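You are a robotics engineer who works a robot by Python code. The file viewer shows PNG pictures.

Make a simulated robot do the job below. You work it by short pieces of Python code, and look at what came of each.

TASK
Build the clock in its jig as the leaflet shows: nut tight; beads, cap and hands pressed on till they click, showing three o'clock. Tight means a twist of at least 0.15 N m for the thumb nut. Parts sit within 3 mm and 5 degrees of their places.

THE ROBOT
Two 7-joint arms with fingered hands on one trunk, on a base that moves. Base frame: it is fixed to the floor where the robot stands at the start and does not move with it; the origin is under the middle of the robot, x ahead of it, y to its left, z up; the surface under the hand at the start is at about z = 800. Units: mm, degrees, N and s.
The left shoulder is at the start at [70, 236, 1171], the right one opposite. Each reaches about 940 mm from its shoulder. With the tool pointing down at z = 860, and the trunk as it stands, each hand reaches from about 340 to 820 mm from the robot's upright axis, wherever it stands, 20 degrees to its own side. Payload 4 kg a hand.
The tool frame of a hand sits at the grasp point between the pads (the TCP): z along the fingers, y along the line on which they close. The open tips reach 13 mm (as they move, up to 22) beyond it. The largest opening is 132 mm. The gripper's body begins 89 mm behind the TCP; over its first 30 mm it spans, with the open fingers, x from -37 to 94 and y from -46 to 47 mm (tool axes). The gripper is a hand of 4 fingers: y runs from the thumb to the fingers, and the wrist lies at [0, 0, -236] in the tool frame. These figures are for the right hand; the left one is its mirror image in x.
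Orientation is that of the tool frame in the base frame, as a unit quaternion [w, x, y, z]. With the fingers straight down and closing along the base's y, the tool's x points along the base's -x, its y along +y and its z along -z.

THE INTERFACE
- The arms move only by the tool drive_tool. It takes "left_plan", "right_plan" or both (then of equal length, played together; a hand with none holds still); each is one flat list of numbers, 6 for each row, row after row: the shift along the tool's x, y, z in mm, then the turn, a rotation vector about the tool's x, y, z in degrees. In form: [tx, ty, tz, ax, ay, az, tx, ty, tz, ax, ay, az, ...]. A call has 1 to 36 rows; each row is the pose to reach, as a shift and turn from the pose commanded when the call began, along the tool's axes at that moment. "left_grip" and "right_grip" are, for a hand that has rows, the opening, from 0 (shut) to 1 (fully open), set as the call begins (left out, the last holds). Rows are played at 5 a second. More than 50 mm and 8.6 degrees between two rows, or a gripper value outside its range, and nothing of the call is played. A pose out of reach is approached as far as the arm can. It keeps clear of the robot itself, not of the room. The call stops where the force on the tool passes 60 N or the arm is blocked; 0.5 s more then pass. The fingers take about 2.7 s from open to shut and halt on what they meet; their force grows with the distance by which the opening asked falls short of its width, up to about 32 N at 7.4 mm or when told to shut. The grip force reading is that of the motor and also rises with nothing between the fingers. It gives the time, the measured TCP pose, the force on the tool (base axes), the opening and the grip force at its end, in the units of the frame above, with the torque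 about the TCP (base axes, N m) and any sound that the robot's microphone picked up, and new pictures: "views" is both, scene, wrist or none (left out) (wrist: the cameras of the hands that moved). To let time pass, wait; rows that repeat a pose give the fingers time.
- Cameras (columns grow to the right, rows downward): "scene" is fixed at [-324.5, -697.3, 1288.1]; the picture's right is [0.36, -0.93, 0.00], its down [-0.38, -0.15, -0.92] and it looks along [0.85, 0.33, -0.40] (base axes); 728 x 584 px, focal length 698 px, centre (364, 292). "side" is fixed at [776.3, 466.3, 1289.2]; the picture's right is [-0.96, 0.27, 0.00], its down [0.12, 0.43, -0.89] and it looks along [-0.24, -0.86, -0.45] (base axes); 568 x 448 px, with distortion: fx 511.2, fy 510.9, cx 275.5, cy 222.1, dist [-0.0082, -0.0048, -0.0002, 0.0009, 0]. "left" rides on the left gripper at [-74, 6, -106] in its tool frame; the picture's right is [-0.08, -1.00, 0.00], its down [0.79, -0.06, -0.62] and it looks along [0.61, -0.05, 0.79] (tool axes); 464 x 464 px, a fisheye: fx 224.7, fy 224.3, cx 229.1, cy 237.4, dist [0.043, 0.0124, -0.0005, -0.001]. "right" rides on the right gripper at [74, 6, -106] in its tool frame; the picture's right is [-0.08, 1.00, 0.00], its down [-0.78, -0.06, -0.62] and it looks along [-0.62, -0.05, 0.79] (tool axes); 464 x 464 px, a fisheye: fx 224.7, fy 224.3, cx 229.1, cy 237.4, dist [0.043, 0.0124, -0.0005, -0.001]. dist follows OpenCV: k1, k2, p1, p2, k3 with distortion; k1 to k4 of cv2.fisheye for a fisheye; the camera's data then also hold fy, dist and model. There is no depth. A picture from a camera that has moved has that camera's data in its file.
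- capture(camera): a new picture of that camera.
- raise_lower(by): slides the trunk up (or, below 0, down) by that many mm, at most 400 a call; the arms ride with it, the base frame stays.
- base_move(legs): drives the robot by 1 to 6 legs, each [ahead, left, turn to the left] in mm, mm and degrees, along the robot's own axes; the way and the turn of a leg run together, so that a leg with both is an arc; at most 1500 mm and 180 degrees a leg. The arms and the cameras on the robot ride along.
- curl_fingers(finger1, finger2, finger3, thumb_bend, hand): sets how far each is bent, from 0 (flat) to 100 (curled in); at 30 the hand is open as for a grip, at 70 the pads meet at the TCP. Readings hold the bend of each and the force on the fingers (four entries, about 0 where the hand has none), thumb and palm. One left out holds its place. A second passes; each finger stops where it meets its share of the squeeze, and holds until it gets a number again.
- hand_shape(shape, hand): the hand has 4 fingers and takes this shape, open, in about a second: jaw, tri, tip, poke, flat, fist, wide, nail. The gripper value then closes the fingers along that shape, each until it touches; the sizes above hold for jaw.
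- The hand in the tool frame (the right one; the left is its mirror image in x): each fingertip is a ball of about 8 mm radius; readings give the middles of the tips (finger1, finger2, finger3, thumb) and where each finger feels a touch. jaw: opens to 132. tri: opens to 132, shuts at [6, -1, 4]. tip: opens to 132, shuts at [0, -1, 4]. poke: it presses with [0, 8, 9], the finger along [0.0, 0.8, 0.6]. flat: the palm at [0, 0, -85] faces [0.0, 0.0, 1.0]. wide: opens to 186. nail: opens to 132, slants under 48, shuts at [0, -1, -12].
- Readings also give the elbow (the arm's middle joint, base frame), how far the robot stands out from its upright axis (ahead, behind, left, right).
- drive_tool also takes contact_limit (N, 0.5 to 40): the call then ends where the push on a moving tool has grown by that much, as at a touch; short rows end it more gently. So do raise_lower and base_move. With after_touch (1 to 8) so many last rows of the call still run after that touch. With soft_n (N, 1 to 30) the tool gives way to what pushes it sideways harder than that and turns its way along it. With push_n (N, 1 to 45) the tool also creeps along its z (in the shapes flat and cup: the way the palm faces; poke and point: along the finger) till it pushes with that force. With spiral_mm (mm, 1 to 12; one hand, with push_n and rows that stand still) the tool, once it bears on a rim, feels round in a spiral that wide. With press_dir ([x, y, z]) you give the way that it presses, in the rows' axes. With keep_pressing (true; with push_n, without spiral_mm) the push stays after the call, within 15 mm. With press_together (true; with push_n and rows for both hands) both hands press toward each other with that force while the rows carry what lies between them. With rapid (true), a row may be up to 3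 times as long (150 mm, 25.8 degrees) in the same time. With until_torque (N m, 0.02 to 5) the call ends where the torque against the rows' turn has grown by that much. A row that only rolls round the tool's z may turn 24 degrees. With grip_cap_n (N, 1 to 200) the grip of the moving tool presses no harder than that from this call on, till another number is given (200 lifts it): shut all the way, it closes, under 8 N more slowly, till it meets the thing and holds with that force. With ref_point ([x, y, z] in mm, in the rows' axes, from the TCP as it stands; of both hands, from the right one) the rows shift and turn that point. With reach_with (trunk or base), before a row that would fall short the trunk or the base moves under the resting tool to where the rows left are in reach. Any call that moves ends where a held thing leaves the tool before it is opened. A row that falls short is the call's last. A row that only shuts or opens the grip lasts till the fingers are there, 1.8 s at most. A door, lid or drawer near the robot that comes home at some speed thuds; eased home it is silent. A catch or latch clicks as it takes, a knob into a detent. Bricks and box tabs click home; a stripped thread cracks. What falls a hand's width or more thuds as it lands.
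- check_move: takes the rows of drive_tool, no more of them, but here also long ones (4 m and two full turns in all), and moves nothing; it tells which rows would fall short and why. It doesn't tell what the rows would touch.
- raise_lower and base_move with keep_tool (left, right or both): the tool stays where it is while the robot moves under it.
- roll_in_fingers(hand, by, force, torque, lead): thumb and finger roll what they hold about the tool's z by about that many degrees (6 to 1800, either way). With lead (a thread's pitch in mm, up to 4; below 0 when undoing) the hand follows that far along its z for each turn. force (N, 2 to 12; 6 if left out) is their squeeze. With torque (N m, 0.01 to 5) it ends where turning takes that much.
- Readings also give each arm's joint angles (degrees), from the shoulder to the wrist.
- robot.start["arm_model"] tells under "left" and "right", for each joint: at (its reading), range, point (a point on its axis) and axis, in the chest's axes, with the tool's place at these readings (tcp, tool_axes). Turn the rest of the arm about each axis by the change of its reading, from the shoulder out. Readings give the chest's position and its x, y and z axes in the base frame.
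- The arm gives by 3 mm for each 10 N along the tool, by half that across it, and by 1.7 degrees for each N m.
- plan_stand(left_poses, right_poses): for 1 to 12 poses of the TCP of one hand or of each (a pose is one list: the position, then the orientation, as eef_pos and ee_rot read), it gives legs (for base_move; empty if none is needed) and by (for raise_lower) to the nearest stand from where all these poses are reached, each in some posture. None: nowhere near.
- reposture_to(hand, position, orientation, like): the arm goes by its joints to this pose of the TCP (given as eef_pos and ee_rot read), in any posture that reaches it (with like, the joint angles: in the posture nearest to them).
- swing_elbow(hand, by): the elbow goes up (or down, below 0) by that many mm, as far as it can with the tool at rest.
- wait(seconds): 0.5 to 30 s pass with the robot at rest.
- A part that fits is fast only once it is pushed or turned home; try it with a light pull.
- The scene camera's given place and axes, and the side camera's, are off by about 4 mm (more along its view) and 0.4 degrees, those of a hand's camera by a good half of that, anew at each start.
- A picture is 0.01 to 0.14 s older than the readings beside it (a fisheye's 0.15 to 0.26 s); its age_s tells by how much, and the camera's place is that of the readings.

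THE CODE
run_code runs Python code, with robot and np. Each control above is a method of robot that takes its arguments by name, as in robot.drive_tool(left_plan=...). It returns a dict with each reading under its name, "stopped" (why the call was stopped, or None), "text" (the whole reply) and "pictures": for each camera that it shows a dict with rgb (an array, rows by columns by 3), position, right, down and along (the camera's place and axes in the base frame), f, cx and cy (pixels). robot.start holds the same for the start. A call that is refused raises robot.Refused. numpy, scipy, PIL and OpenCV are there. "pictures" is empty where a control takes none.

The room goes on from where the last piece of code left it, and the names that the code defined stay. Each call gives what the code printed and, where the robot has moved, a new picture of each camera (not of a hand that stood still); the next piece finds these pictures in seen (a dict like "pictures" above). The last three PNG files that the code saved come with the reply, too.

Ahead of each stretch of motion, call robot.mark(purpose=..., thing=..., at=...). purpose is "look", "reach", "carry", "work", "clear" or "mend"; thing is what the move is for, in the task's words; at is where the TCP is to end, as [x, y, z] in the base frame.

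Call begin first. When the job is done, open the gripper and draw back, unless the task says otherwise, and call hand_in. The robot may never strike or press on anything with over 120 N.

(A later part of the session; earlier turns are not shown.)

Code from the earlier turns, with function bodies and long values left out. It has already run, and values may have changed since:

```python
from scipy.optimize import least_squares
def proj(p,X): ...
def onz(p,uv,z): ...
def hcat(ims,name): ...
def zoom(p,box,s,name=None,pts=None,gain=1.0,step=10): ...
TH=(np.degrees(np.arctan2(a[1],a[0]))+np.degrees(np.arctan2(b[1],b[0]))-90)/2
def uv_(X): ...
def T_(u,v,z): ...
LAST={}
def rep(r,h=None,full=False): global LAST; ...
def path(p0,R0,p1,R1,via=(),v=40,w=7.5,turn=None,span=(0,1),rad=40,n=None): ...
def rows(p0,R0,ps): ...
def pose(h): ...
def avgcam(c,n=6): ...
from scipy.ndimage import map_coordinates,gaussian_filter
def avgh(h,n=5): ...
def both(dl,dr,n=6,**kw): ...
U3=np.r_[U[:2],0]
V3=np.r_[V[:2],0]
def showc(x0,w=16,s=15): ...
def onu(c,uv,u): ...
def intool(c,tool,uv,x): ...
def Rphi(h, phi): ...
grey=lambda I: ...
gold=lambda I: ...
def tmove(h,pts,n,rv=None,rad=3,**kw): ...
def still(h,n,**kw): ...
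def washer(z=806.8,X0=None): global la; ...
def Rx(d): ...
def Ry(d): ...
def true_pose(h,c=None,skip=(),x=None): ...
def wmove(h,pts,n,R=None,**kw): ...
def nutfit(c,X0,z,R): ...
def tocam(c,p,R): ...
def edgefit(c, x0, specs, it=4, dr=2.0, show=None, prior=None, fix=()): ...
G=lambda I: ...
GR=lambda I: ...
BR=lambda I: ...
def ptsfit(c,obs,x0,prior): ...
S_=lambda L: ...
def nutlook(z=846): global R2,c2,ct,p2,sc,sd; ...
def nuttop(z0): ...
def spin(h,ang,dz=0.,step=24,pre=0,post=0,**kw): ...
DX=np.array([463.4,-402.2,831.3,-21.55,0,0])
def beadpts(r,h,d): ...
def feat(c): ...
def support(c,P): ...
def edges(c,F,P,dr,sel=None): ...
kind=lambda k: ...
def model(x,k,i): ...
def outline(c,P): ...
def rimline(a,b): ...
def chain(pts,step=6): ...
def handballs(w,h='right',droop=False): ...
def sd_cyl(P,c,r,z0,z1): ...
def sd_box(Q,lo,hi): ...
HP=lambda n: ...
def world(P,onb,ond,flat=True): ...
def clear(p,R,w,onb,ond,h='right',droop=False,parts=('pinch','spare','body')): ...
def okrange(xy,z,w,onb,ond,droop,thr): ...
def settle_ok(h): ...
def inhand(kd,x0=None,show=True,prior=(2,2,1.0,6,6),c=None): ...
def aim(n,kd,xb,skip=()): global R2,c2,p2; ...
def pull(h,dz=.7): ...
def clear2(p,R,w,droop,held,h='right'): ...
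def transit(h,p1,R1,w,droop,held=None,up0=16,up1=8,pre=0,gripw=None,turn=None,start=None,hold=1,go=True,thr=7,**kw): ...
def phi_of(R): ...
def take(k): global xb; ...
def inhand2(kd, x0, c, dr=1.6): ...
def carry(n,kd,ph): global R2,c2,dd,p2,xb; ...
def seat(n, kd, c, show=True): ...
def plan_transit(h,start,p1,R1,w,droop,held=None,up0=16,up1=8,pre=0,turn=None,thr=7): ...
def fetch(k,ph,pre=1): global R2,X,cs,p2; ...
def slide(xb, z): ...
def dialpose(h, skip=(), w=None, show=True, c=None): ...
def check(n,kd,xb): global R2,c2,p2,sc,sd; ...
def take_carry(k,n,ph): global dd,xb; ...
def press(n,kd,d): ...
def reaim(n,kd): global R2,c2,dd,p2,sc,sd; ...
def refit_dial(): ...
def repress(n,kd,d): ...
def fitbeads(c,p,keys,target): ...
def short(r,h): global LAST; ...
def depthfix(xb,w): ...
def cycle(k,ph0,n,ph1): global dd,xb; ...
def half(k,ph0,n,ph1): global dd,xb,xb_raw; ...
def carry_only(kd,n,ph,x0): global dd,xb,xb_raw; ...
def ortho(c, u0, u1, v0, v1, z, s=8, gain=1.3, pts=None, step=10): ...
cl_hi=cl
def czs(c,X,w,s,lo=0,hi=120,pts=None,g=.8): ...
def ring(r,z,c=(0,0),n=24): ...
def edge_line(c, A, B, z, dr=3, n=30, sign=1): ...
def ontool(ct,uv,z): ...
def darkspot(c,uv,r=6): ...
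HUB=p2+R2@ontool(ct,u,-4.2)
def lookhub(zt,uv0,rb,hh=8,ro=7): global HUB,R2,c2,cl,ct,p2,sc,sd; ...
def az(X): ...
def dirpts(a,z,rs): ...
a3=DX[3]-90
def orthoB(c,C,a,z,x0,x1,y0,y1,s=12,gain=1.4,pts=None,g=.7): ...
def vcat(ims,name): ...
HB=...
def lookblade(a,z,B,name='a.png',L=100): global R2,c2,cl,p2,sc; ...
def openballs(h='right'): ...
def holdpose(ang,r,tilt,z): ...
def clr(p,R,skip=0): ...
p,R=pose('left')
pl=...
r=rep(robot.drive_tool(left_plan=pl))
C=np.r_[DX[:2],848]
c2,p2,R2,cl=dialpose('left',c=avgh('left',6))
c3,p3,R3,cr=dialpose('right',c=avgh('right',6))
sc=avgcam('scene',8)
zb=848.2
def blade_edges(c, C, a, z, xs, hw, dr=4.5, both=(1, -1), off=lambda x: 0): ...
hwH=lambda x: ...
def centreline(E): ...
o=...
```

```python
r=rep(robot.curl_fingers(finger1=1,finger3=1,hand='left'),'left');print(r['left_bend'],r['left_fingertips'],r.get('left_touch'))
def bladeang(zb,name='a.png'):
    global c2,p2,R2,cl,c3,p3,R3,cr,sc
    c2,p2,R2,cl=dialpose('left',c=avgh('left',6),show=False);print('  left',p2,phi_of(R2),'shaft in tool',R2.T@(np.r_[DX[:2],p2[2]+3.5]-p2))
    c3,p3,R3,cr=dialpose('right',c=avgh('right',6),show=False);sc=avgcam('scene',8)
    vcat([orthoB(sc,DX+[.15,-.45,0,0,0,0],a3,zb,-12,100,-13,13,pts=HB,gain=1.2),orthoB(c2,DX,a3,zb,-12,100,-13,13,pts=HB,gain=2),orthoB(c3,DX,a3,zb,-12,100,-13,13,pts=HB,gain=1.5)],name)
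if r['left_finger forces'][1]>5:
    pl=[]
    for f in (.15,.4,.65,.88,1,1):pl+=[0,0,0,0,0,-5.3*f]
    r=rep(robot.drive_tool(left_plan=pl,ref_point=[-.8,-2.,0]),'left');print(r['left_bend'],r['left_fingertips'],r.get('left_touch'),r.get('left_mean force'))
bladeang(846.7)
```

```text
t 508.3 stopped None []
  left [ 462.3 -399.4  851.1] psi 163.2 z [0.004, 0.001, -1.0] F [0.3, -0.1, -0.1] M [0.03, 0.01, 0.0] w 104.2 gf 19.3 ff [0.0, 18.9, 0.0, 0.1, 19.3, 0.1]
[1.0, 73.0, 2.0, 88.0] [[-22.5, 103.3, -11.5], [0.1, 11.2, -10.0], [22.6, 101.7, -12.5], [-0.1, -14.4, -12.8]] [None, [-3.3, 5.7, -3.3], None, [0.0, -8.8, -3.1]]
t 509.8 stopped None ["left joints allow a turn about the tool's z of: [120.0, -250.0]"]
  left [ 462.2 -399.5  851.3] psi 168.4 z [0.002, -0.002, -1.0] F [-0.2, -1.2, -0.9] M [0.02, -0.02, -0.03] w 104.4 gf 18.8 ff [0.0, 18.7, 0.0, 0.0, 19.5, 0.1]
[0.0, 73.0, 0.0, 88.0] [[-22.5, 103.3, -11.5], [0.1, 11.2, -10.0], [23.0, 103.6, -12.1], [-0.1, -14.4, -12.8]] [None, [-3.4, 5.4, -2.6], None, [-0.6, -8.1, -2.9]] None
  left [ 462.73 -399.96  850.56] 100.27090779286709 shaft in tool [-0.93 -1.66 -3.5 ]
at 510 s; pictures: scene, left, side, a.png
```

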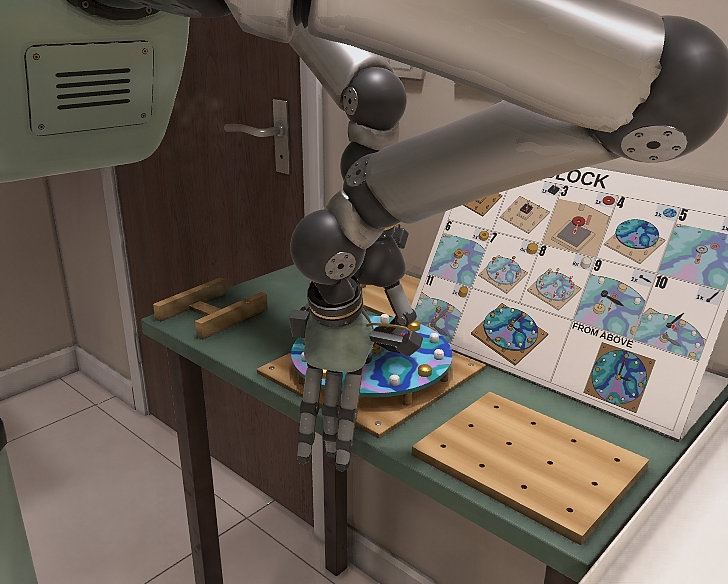

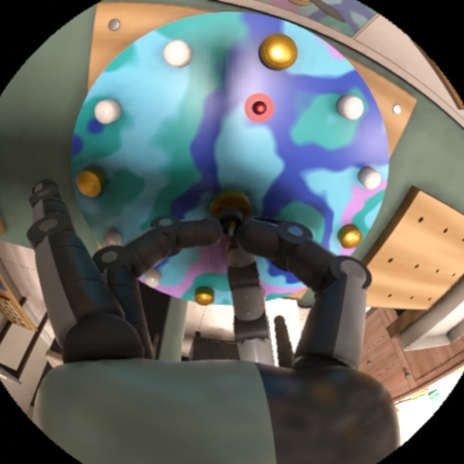

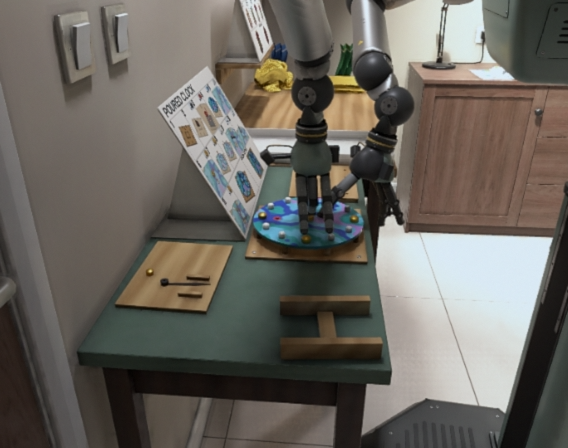

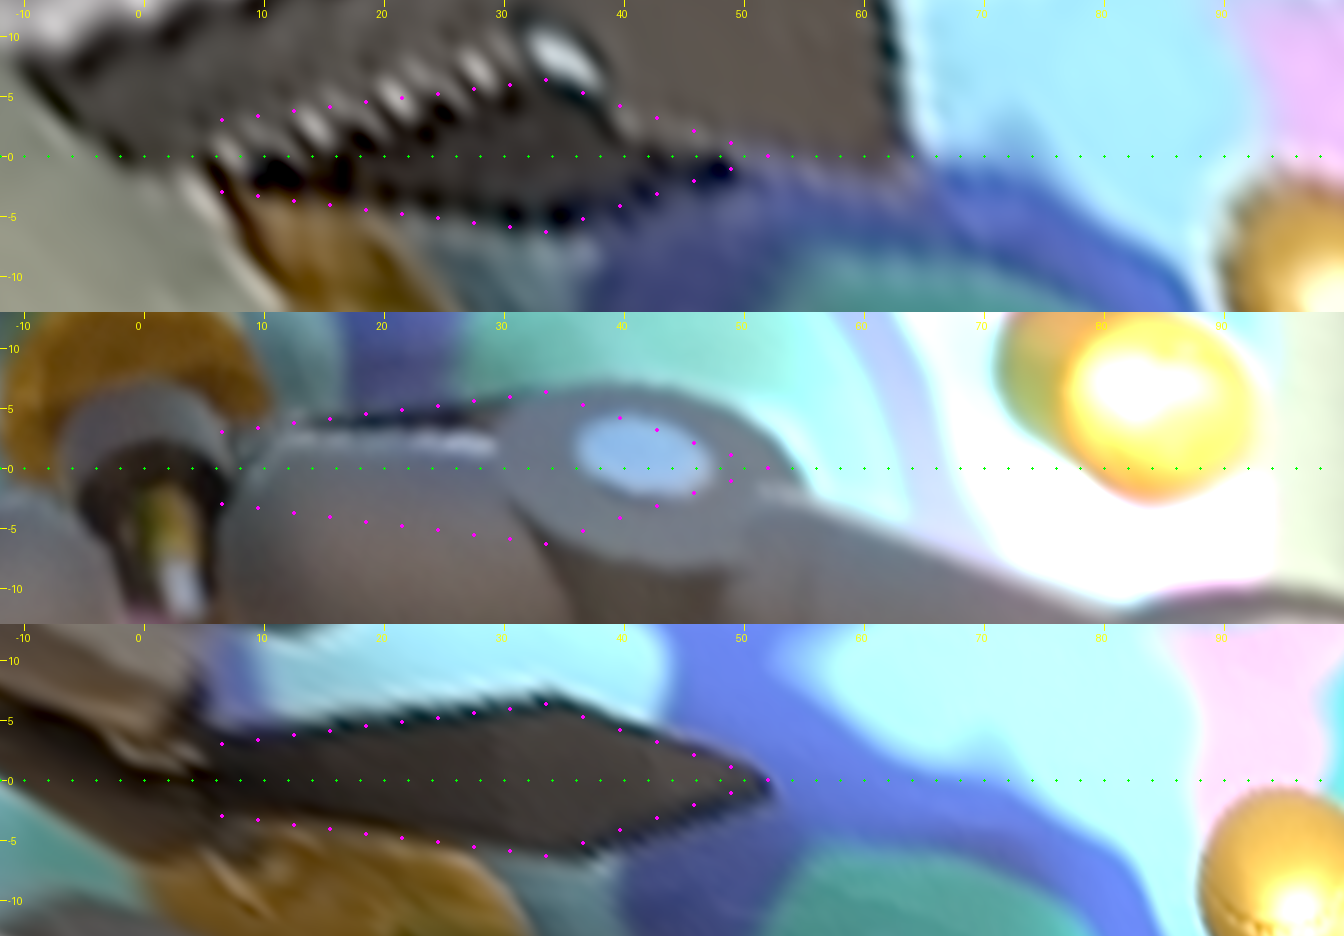

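```python
p,R=pose('left');robot.mark(purpose='work',thing='hour hand',at=(p-[0,0,4]).round(1).tolist())
r=tmove('left',[[0,0,6.]],7,rv=[0,0,-.4],contact_limit=4)
snap='heard' in r['text']
if snap:
    r=pull('left',.8 if r['stopped'] else 2.0)
bladeang(843.8)
```

```text
t 511.9 stopped stopped in row 7 (left hand): the force on the tool changed by as much as was asked; the commanded pose now lies on the row's line, as far along as the tool got ["left joints allow a turn about the tool's z of: [120.0, -250.0]", 'heard: snap', "stopped in row 7 (left hand): the force on the tool changed by as much as was asked; the commanded pose now lies on the row's line, as far along as the tool got"]
  left [ 461.8 -399.4  849. ] psi 169.0 z [0.0, 0.0, -1.0] F [0.1, 0.5, -0.4] M [0.0, 0.02, -0.03] w 104.3 gf 19.5 ff [0.0, 18.9, 0.0, 0.0, 19.7, 0.1]
   tips [[-22.5, 103.3, -11.5], [0.1, 11.2, -10.0], [23.0, 103.6, -12.1], [-0.1, -14.4, -12.8]] [None, [-2.4, 6.4, -3.2], None, [0.0, -8.0, -3.3]]
t 513.2 stopped None ["left joints allow a turn about the tool's z of: [120.0, -250.0]"]
  left [ 461.9 -399.5  849. ] psi 169.0 z [0.002, -0.0, -1.0] F [-0.6, 1.0, -1.6] M [-0.02, 0.0, -0.01] w 104.3 gf 18.9 ff [0.0, 19.4, 0.0, 0.0, 19.2, 0.0]
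   mean force [0.07, 0.77, -0.93] [None, [-3.2, 5.5, -3.3], None, [0.4, -7.9, -3.0]]
  left [ 462.6  -400.31  846.8 ] 100.78772464639098 shaft in tool [-0.97 -1.31 -3.5 ]
at 513 s; pictures: scene, left, side, a.png
```

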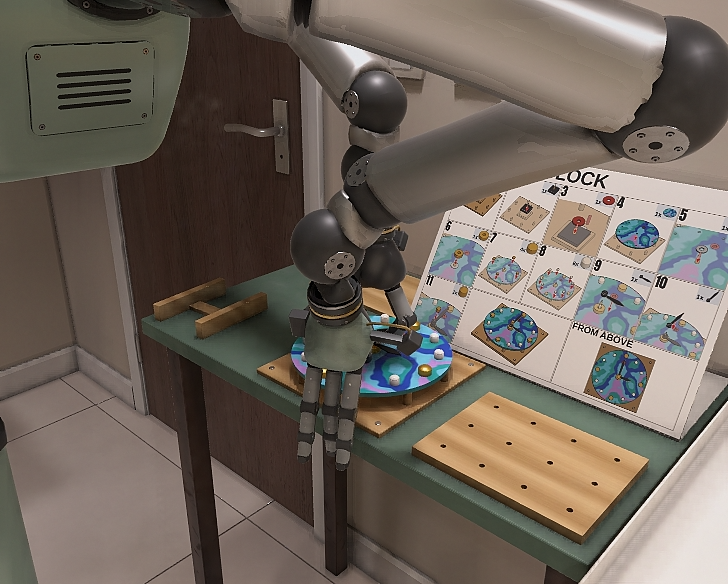

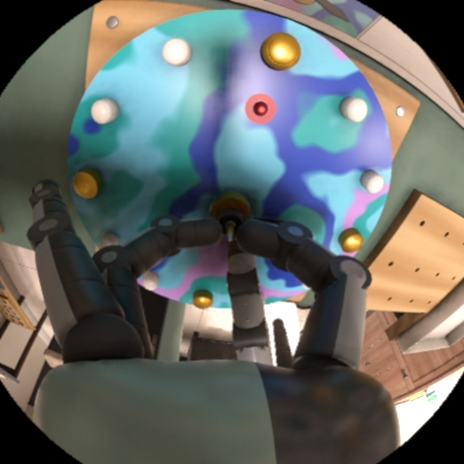

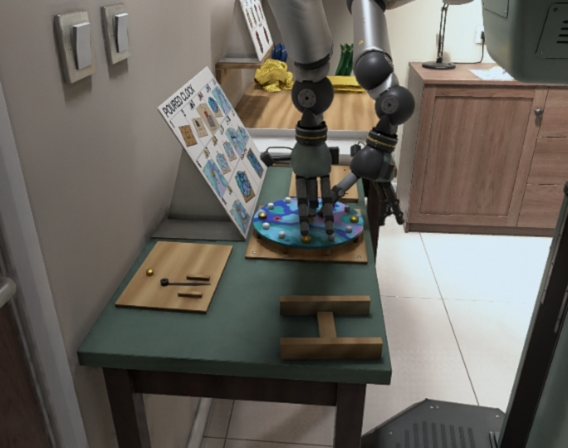

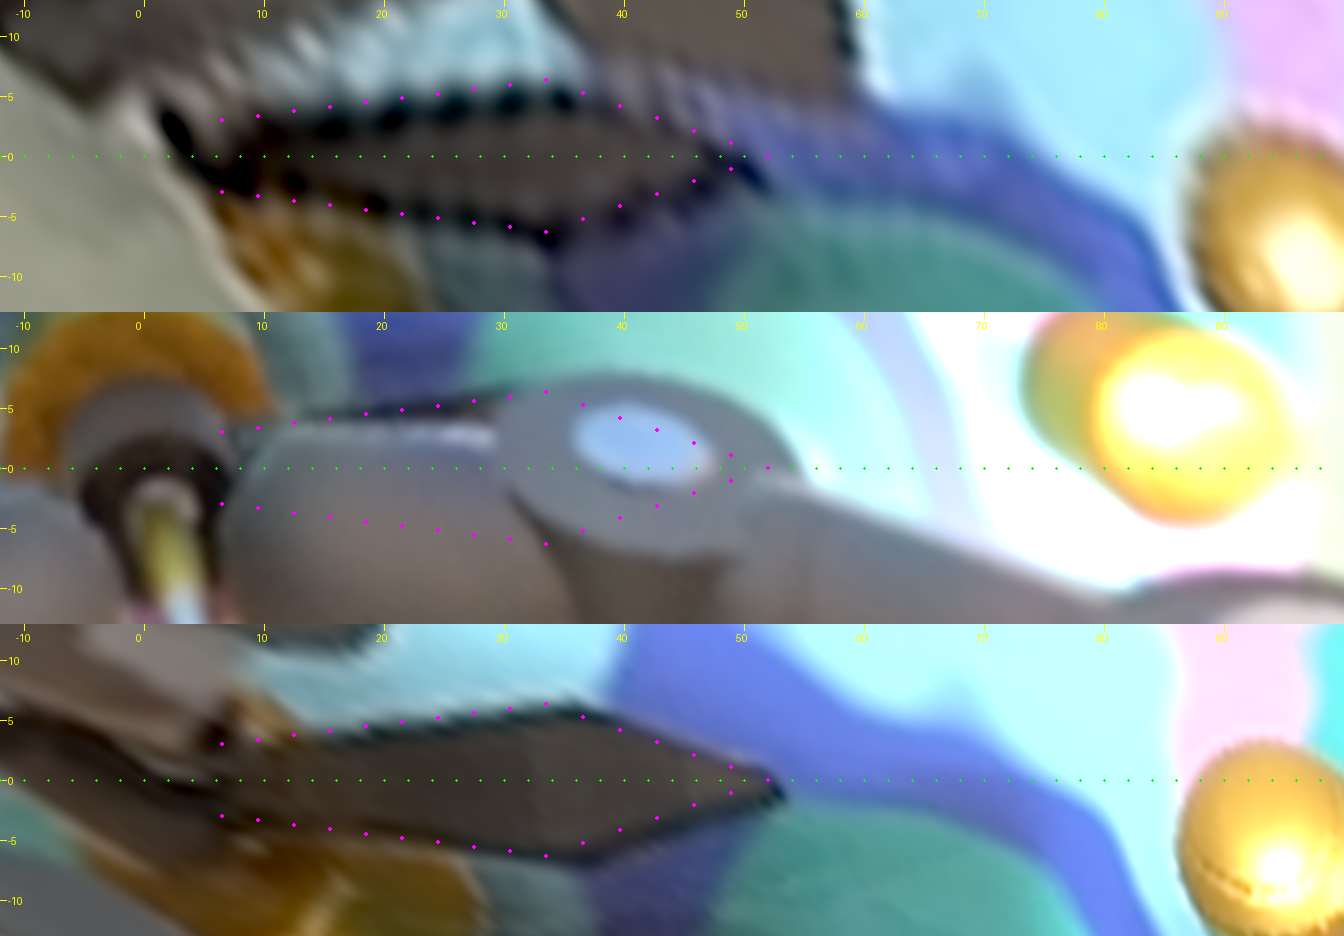

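```python
MH=T_(811.2,9.7,813.6);Rb=Rphi('l',184.);tg=np.r_[MH[:2],829.]-Rb@[0,-1.8,0]
p0,R0=pose('left');via=[p0+[0,0,40],np.r_[tg[:2],880]];L=40+np.linalg.norm(tg[:2]-p0[:2])+51
ps=path(p0,R0,tg,Rb,via,8,3,span=(30/L,1-35/L),rad=32)
print('left',min(clear2(p,R,22,False,None,'left') for p,R in ps if np.linalg.norm(p[:2]-p0[:2])>2))
print([ (np.linalg.norm(p[:2]-p0[:2]).round(1),p[2].round(1)) for p,R in ps[:9]])
psL=[(p0,R0)]*2+path(p0,R0,tg,Rb,via,36,7.5,span=(30/L,1-35/L),rad=32)
q0,Q0=pose('right');q1=T_(500,-470,900);Q1=Rphi('r',207);viaR=[q0+[0,0,55]-12*U3-8*V3]
psR=path(q0,Q0,q1,Q1,viaR,span=(.15,.8),rad=30,n=len(psL))
fine=path(q0,Q0,q1,Q1,viaR,6,2,span=(.15,.8),rad=30);cs_=[clr(p,R) for p,R in fine];print('right',min(c[0] for c in cs_),min(c[3] for c in cs_))
A={'left_plan':rows(p0,R0,psL),'right_plan':rows(q0,Q0,psR)};print(len(psL),robot.check_move(**A)['text'])
```

```text
left (17.746644174358494, 'wall')
[(np.float64(0.0), np.float64(851.3)), (np.float64(0.0), np.float64(857.6)), (np.float64(0.1), np.float64(865.5)), (np.float64(1.5), np.float64(873.2)), (np.float64(5.6), np.float64(879.8)), (np.float64(12.1), np.float64(884.2)), (np.float64(19.6), np.float64(886.5)), (np.float64(27.5), np.float64(887.3)), (np.float64(35.3), np.float64(887.3))]
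right 9.1 (6.855831091289069, 'nut')
17 every row is in reach
left fingertips at the last pose, as now bent (base frame): [[668.0, -230.0, 841.0], [749.0, -279.0, 840.0], [655.0, -274.0, 841.0], [773.0, -287.0, 842.0]]
right fingertips at the last pose, as now bent (base frame): [[196.0, -653.0, 913.0], [222.0, -627.0, 896.0], [191.0, -607.0, 913.0], [369.0, -612.0, 896.0]]
at 513 s; pictures: scene, side
```

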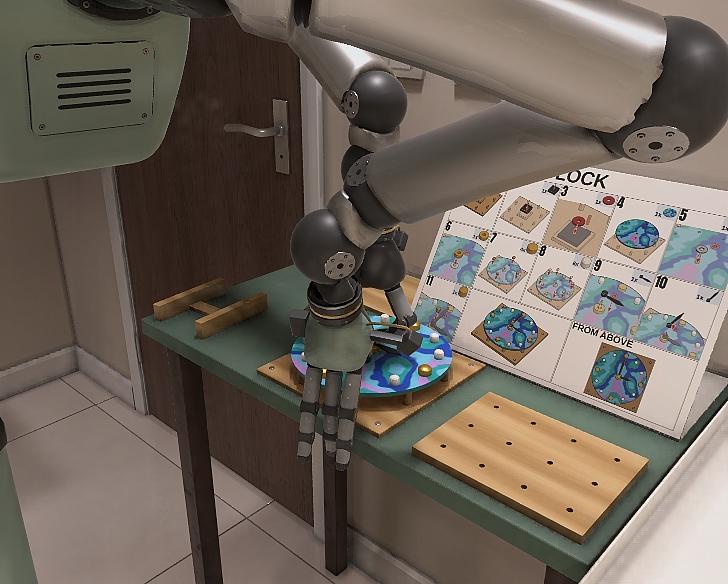

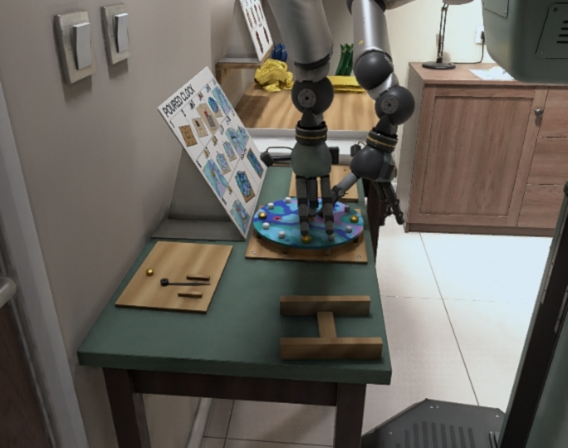

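```python
robot.mark(purpose='reach',thing='minute hand',at=np.r_[tg[:2],810.].round(1).tolist())
r=rep(robot.drive_tool(**A,left_grip=21/132));r=short(robot.wait(seconds=0.5),'left');print(r['left_fingertips'],r['left_bend'])
cl=avgh('left',8);p,R=pose('left');print(p,tg,phi_of(R));cl_m=cl
hcat([ortho(cl,720,860,-35,45,813.2,7,gain=1.3),czs(cl,MH,25,11,hi=140)],'a.png')
sc=avgcam('scene',8);zoom(sc,(280,295,470,410),6,'b.png',gain=1.2)
```

```text
t 517.1 stopped None ["left joints allow a turn about the tool's z of: [160.0, -220.0]", "right joints allow a turn about the tool's z of: [240.0, -100.0]"]
  left [ 759.3 -281.6  830.1] psi 252.9 z [-0.001, 0.002, -1.0] F [-0.6, 0.1, 1.4] M [0.0, 0.0, -0.01] w 20.1 gf 0.1 ff [0.1, 0.1, 0.1, 0.0, 0.0, 0.0]
  right [ 296.  -620.3  901.1] psi 275.8 z [-0.003, -0.0, -1.0] F [-0.1, 0.5, 0.3] M [0.04, -0.03, 0.01] w 131.3 gf 0.1 ff [0.0, 0.0, 0.1, 0.0, 0.0, 0.0]
  t 517.6 stop None [] [ 759.7 -282.8  830.3] F [-1.1, 1.1, -0.6] w 20.1 [0.1, 0.0, 0.1, 0.0, 0.1, 0.0] q [82.9, 18.8, -116.5, 62.9, -61.1, 6.4, -32.5]
[[-22.5, 103.3, -11.5], [0.2, 18.0, -10.6], [23.0, 103.6, -12.1], [0.2, -20.5, -13.2]] [0.0, 69.0, 1.0, 52.0]
[ 758.93 -282.53  829.01] [ 758.31 -283.18  829.  ] 183.93749397142216
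at 518 s; pictures: scene, right, left, side, a.png, b.png
```

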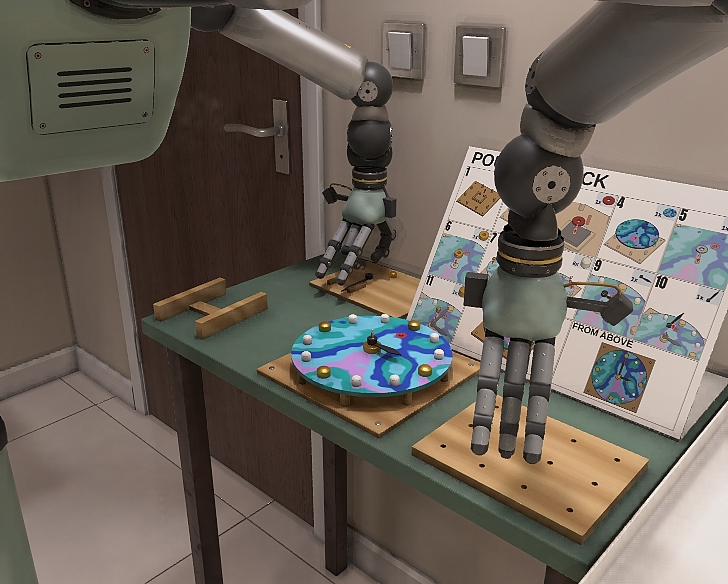

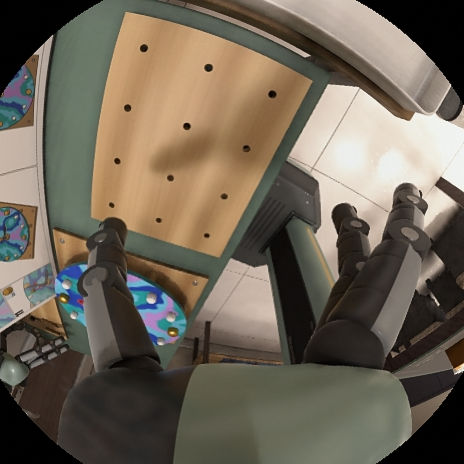

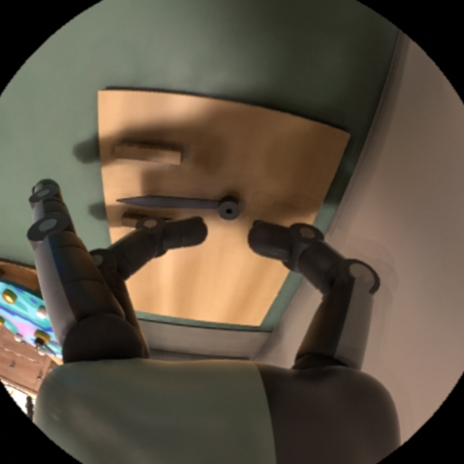

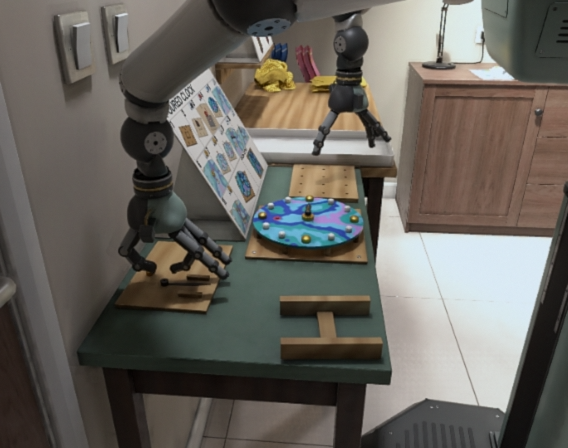

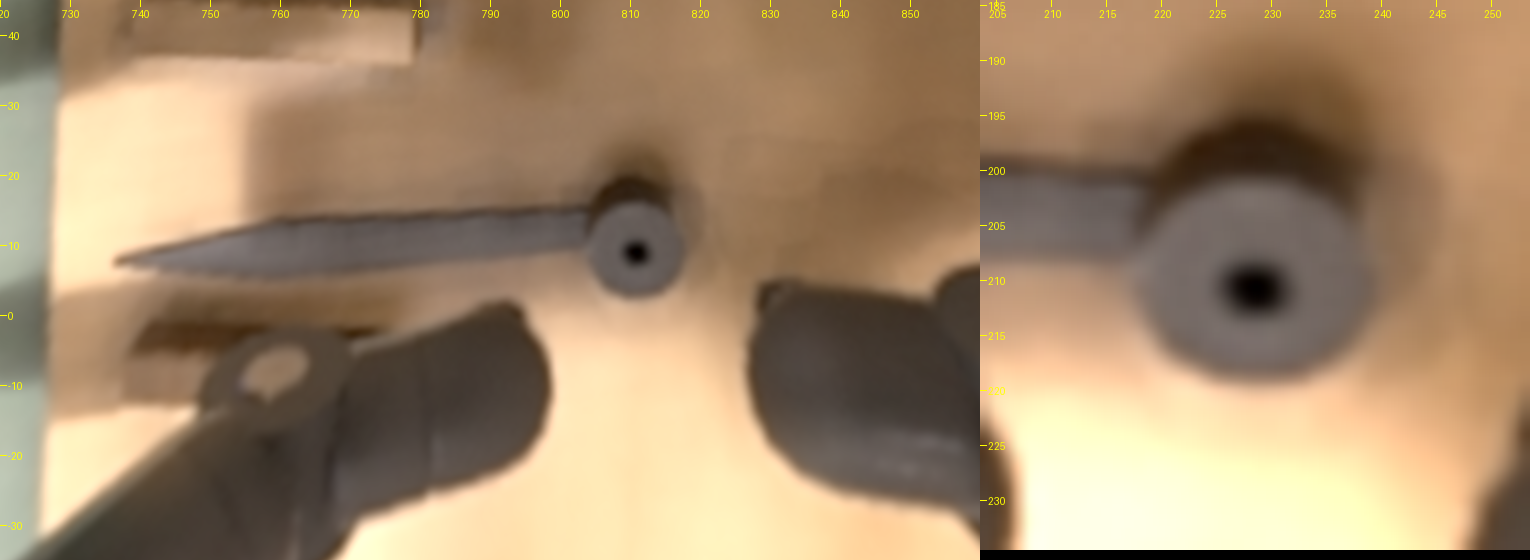

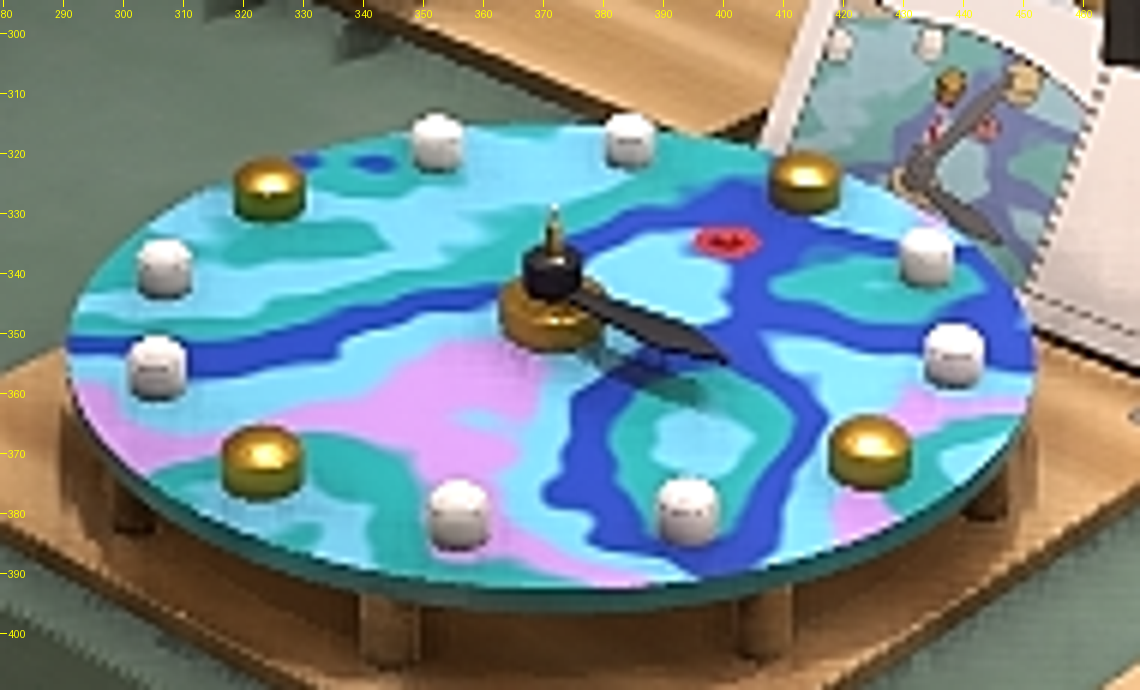

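```python
L=edge_line(cl,(724.5,70),(724.2,45),805.7,4,12,1);Rr=edge_line(cl,(876,65),(875.6,40),805.7,5,12,-1);Tp=edge_line(cl,(735,74.5),(870,71),805.7,4,20,-1);Bt=edge_line(cl,(790,-133),(860,-135),805.7,6,12,1)
print(np.median(L,0),np.median(Rr,0),np.median(Rr,0)[0]-np.median(L,0)[0],np.median(Tp,0),np.median(Bt,0))
u,rad=darkspot(cl,(228.4,210.7),5.5);print(u,rad)
p,R=pose('left');ct=tocam(cl,p,R)
print(uv_(onz(cl,u,813.6)),[ontool(ct,u,z).round(2) for z in(15,15.5,16,16.5)])
# blade outline for later
Cm=onz(cl,u,813.6);am=TH+184.
vcat([orthoB(cl,Cm,am,806.9,-12,100,-10,10,gain=1.6),orthoB(cl_hi,onz(cl_hi,(307,206.4),813.6),am,806.9,-12,100,-10,10,gain=1.2)],'a.png')
```

```text
[725.07  57.49] [875.1   52.51] 150.02441597439042 [802.53  73.8 ] [ 824.89 -137.95]
[228.57 210.76] 2.6173742916959113
[810.85   9.18 813.6 ] [array([ 1.07, -1.02, 15.  ]), array([ 1.37, -1.04, 15.5 ]), array([ 1.67, -1.06, 16.  ]), array([ 1.98, -1.09, 16.5 ])]
at 518 s; pictures: a.png
```

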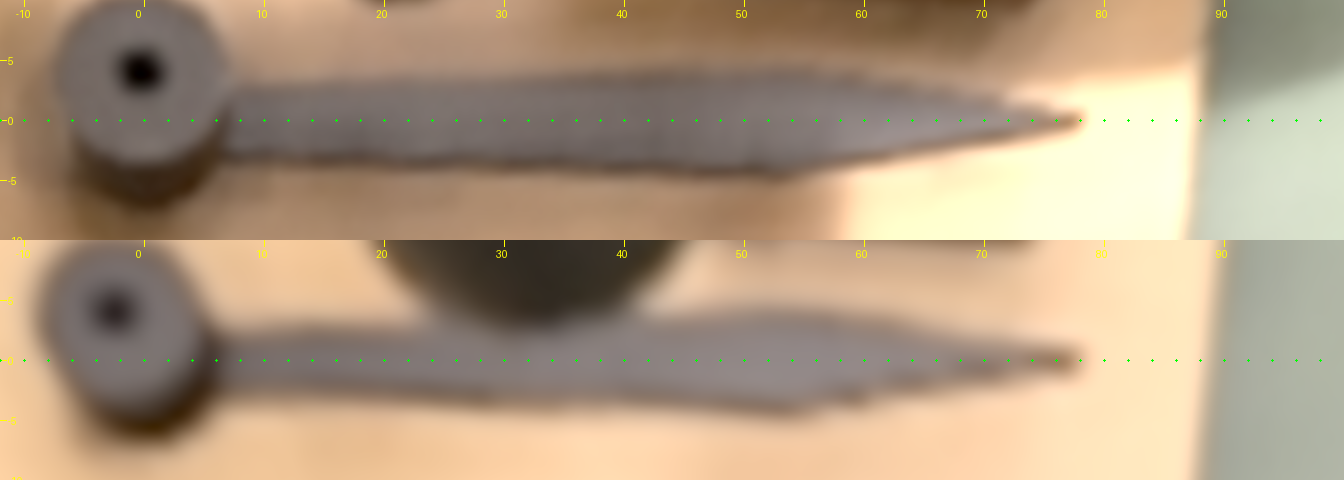

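```python
MB=np.array([(x,s*np.interp(x,[7,53,78.3],[3,4.6,0])) for x in np.r_[np.arange(8,54,5),58,63,68,73,78.3] for s in(1,-1)])
d=np.array([1.8+.2,-1.07+2.0,19.8])
r=tmove('left',[d*[1,1,.3],d],5,contact_limit=3)
assert not r['stopped']
r=still('left',2,grip=0,grip_cap_n=9)
if r['left_finger forces'][1]<5:r=short(robot.wait(seconds=0.5),'left');print(r['left_fingertips'],r['left_touch'])
cl=avgh('left',8);p,R=pose('left');ct=tocam(cl,p,R);u,rad=darkspot(cl,(231,226.5),5);print(p,u,rad,[ontool(ct,u,z).round(2) for z in(-4.5,-3.5,-2.5)])
Cm=onz(cl,u,813.6);print(uv_(Cm))
hcat([czs(cl,p+R@[0,20,0],75,6,hi=140)],'b.png');vcat([orthoB(cl,Cm,am,806.9,-12,100,-10,10,gain=2.2,pts=MB)],'a.png')
```

```text
t 519.1 stopped None ["left joints allow a turn about the tool's z of: [160.0, -230.0]"]
  left [ 758.4 -285.2  809.6] psi 252.9 z [-0.001, 0.002, -1.0] F [1.3, -0.1, -0.3] M [-0.01, 0.02, 0.03] w 20.1 gf 0.0 ff [0.1, 0.0, 0.1, 0.0, 0.0, 0.0]
   tips [[-22.5, 103.3, -11.5], [0.2, 18.0, -10.6], [23.0, 103.6, -12.1], [0.2, -20.5, -13.2]] None
t 520.6 stopped None ["left joints allow a turn about the tool's z of: [160.0, -230.0]"]
  left [ 758.5 -285.3  810. ] psi 252.9 z [0.0, 0.0, -1.0] F [1.0, -0.2, 1.2] M [0.0, 0.02, -0.01] w 6.9 gf 3.7 ff [0.0, 3.9, 0.4, 0.1, 4.1, 0.1]
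   tips [[-22.6, 94.0, -5.8], [-0.3, 10.7, -11.1], [23.1, 94.1, -5.1], [-0.2, -14.4, -12.1]] [None, [-3.5, 4.7, -4.3], [22.5, 89.3, 2.4], [-3.1, -8.4, -4.5]]
  t 521.1 stop None [] [ 758.2 -285.1  810.3] F [-1.2, 1.1, 2.2] w 6.1 [0.7, 5.8, 2.8, 0.0, 5.6, 0.0] q [80.6, 17.0, -117.1, 59.2, -59.7, 7.0, -33.7]
[[-22.7, 89.2, -1.7], [-0.7, 11.4, -9.7], [23.3, 90.6, -3.1], [-0.2, -14.4, -12.1]] [[-22.5, 83.9, 3.5], [-2.7, 5.8, -4.3], [23.1, 88.4, 2.5], [-2.5, -8.0, -5.0]]
[ 758.23 -285.    810.69] [229.7  224.21] 2.7415515281472356 [array([-2.2 , -1.41, -4.5 ]), array([-1.51, -1.47, -3.5 ]), array([-0.82, -1.53, -2.5 ])]
[811.43   9.05 813.6 ]
at 521 s; pictures: scene, left, side, b.png, a.png
```

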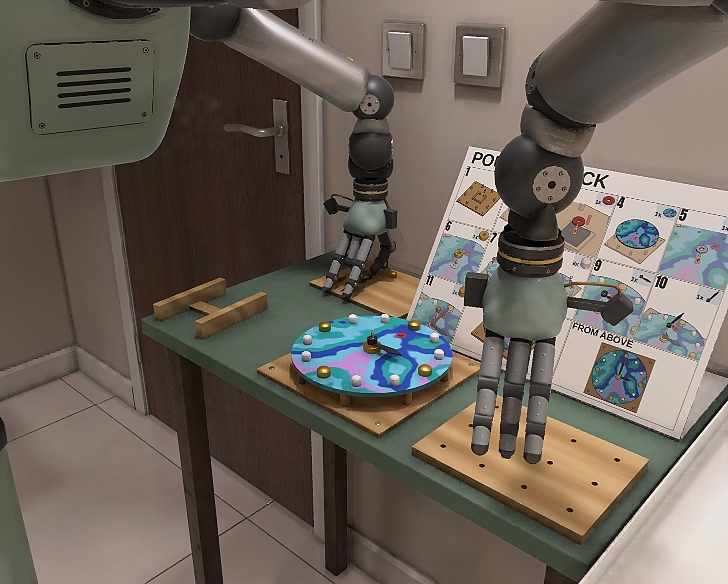

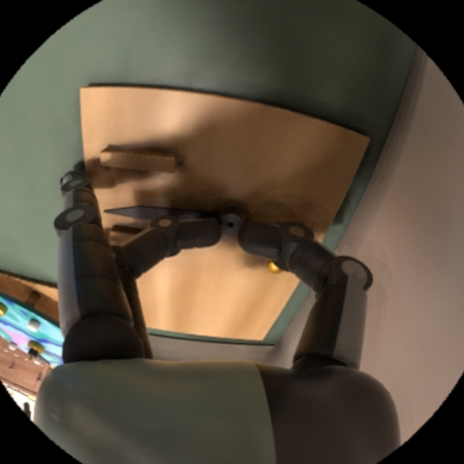

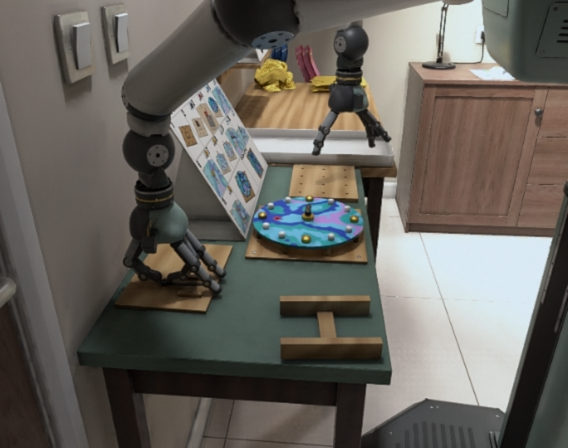

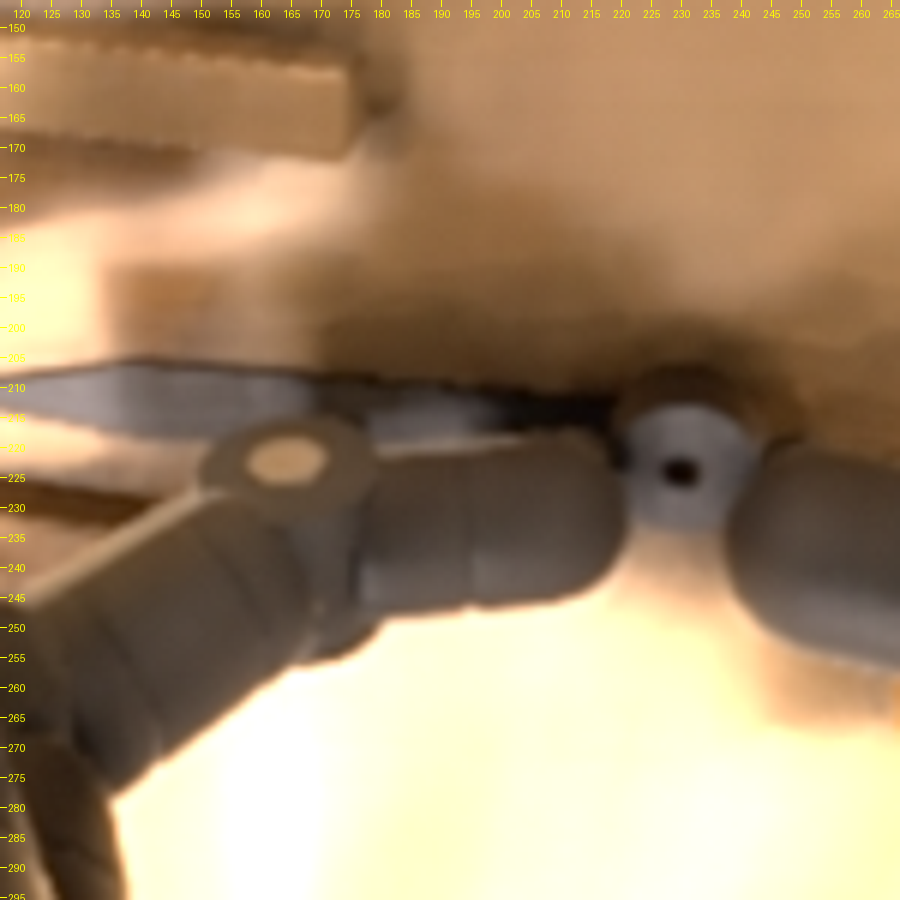

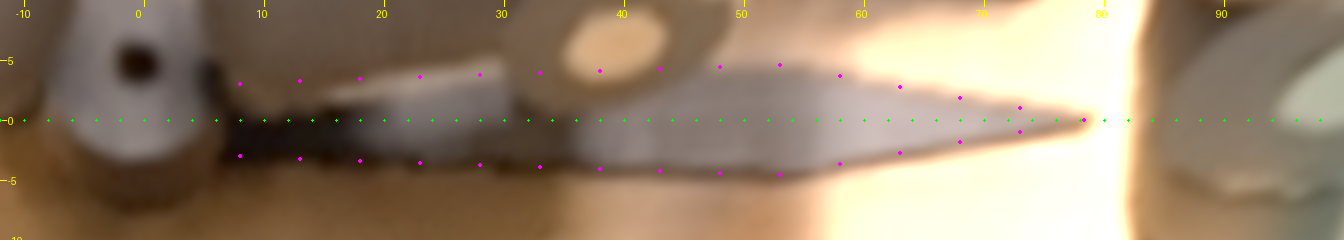

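```python
xm=np.array([-1.4,-1.5,-3.3]);Rb=Rphi('l',0.);tg=np.r_[DX[:2],873.5]-Rb@(xm*[1,1,0])
held=np.array([[xm[0],xm[1]+s,2.5,4.6] for s in np.arange(0,80,6)])
p0,R0=pose('left');via=[np.r_[p0[:2],888],np.r_[tg[:2],888]];L=77+np.linalg.norm(tg[:2]-p0[:2])+14
ps=path(p0,R0,tg,Rb,via,8,3,turn=-184,span=(24/L,.96),rad=45)
cs_=[clear2(p,R,14,True,held,'left') for p,R in ps[3:]];print(sorted(cs_)[:4],min(c for c in cs_ if c[1] in('leaflet','wall')))
ps=path(p0,R0,tg,Rb,via,30,8.2,turn=-184,span=(24/L,.96),rad=45);A={'left_plan':rows(p0,R0,ps)};t=robot.check_move(**A)['text'];print(len(ps),t)
assert t.startswith('every') and min(cs_)[0]>1
robot.mark(purpose='carry',thing='minute hand',at=np.r_[tg[:2],856.].round(1).tolist())
r=short(robot.drive_tool(**A),'left');r=short(robot.wait(seconds=0.5),'left');print(r['left_fingertips'],r['left_touch'])
cl=avgh('left',6);u,rad=darkspot(cl,(229.7,224.2),5);print(u,rad)
lookhub(-3.3,u,1.7,7,7)
a12=DX[3]
vcat([orthoB(sc,HUB+[.15,-.45,0],a12,HUB[2]-6.2,-12,100,-10,10,pts=MB,gain=1.2),orthoB(c2,HUB,a12,HUB[2]-6.2,-12,100,-10,10,pts=MB,gain=1.5)],'a.png')
```

```text
[(1.9000000000000004, 'shaft'), (4.978795401688467, 'shaft'), (10.663597040248328, 'shaft'), (14.832163226267975, 'shaft')] (16.72347591523703, 'wall')
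26 every row is in reach
left fingertips at the last pose, as now bent (base frame): [[540.0, -454.0, 872.0], [475.0, -404.0, 880.0], [558.0, -412.0, 874.0], [451.0, -395.0, 882.0]]
  t 526.7 stop None [] [ 464.2 -400.9  870.6] F [-0.2, 0.8, -0.4] w 6.5 [0.1, 4.3, 0.0, 0.1, 4.2, 0.0] q [101.5, -11.2, -131.6, 98.0, -45.6, 5.0, -156.6]
  t 527.2 stop None [] [ 464.1 -400.7  870.8] F [0.6, -0.3, 0.6] w 6.5 [0.0, 4.3, 0.0, 0.1, 4.2, 0.0] q [101.5, -11.2, -131.6, 98.1, -45.6, 5.0, -156.5]
[[-23.1, 90.4, -1.3], [-0.7, 11.4, -9.7], [23.6, 93.2, -4.5], [-0.2, -14.4, -12.1]] [None, [-3.1, 4.5, -4.2], None, [-3.2, -7.6, -4.0]]
[230.5  223.96] 3.0252303098120406
  dialpose [-1.6  -0.28 -0.32  0.15 -0.03  0.66] {} {3: [0.1, -0.1], 6: [-0.2, 0.1], 9: [0.1, -0.0], 12: [-0.2, -0.1], 10: [0.3, -0.3], 8: [-0.1, -0.3], 5: [0.1, 0.1], 4: [0.0, 0.1], 2: [-0.2, 0.2], 1: [0.1, -0.0]}
[ 464.76 -401.39  869.66] [ 466.35 -401.11  869.98] [464.1, -400.7, 870.8] 0.8920854805618461
hub [-1.57 -1.91 -3.3 ] [ 462.38 -402.2   872.93] to shaft uv [  0.72   0.75 -41.63]
at 527 s; pictures: scene, left, side, d.png, e.png, a.png
```

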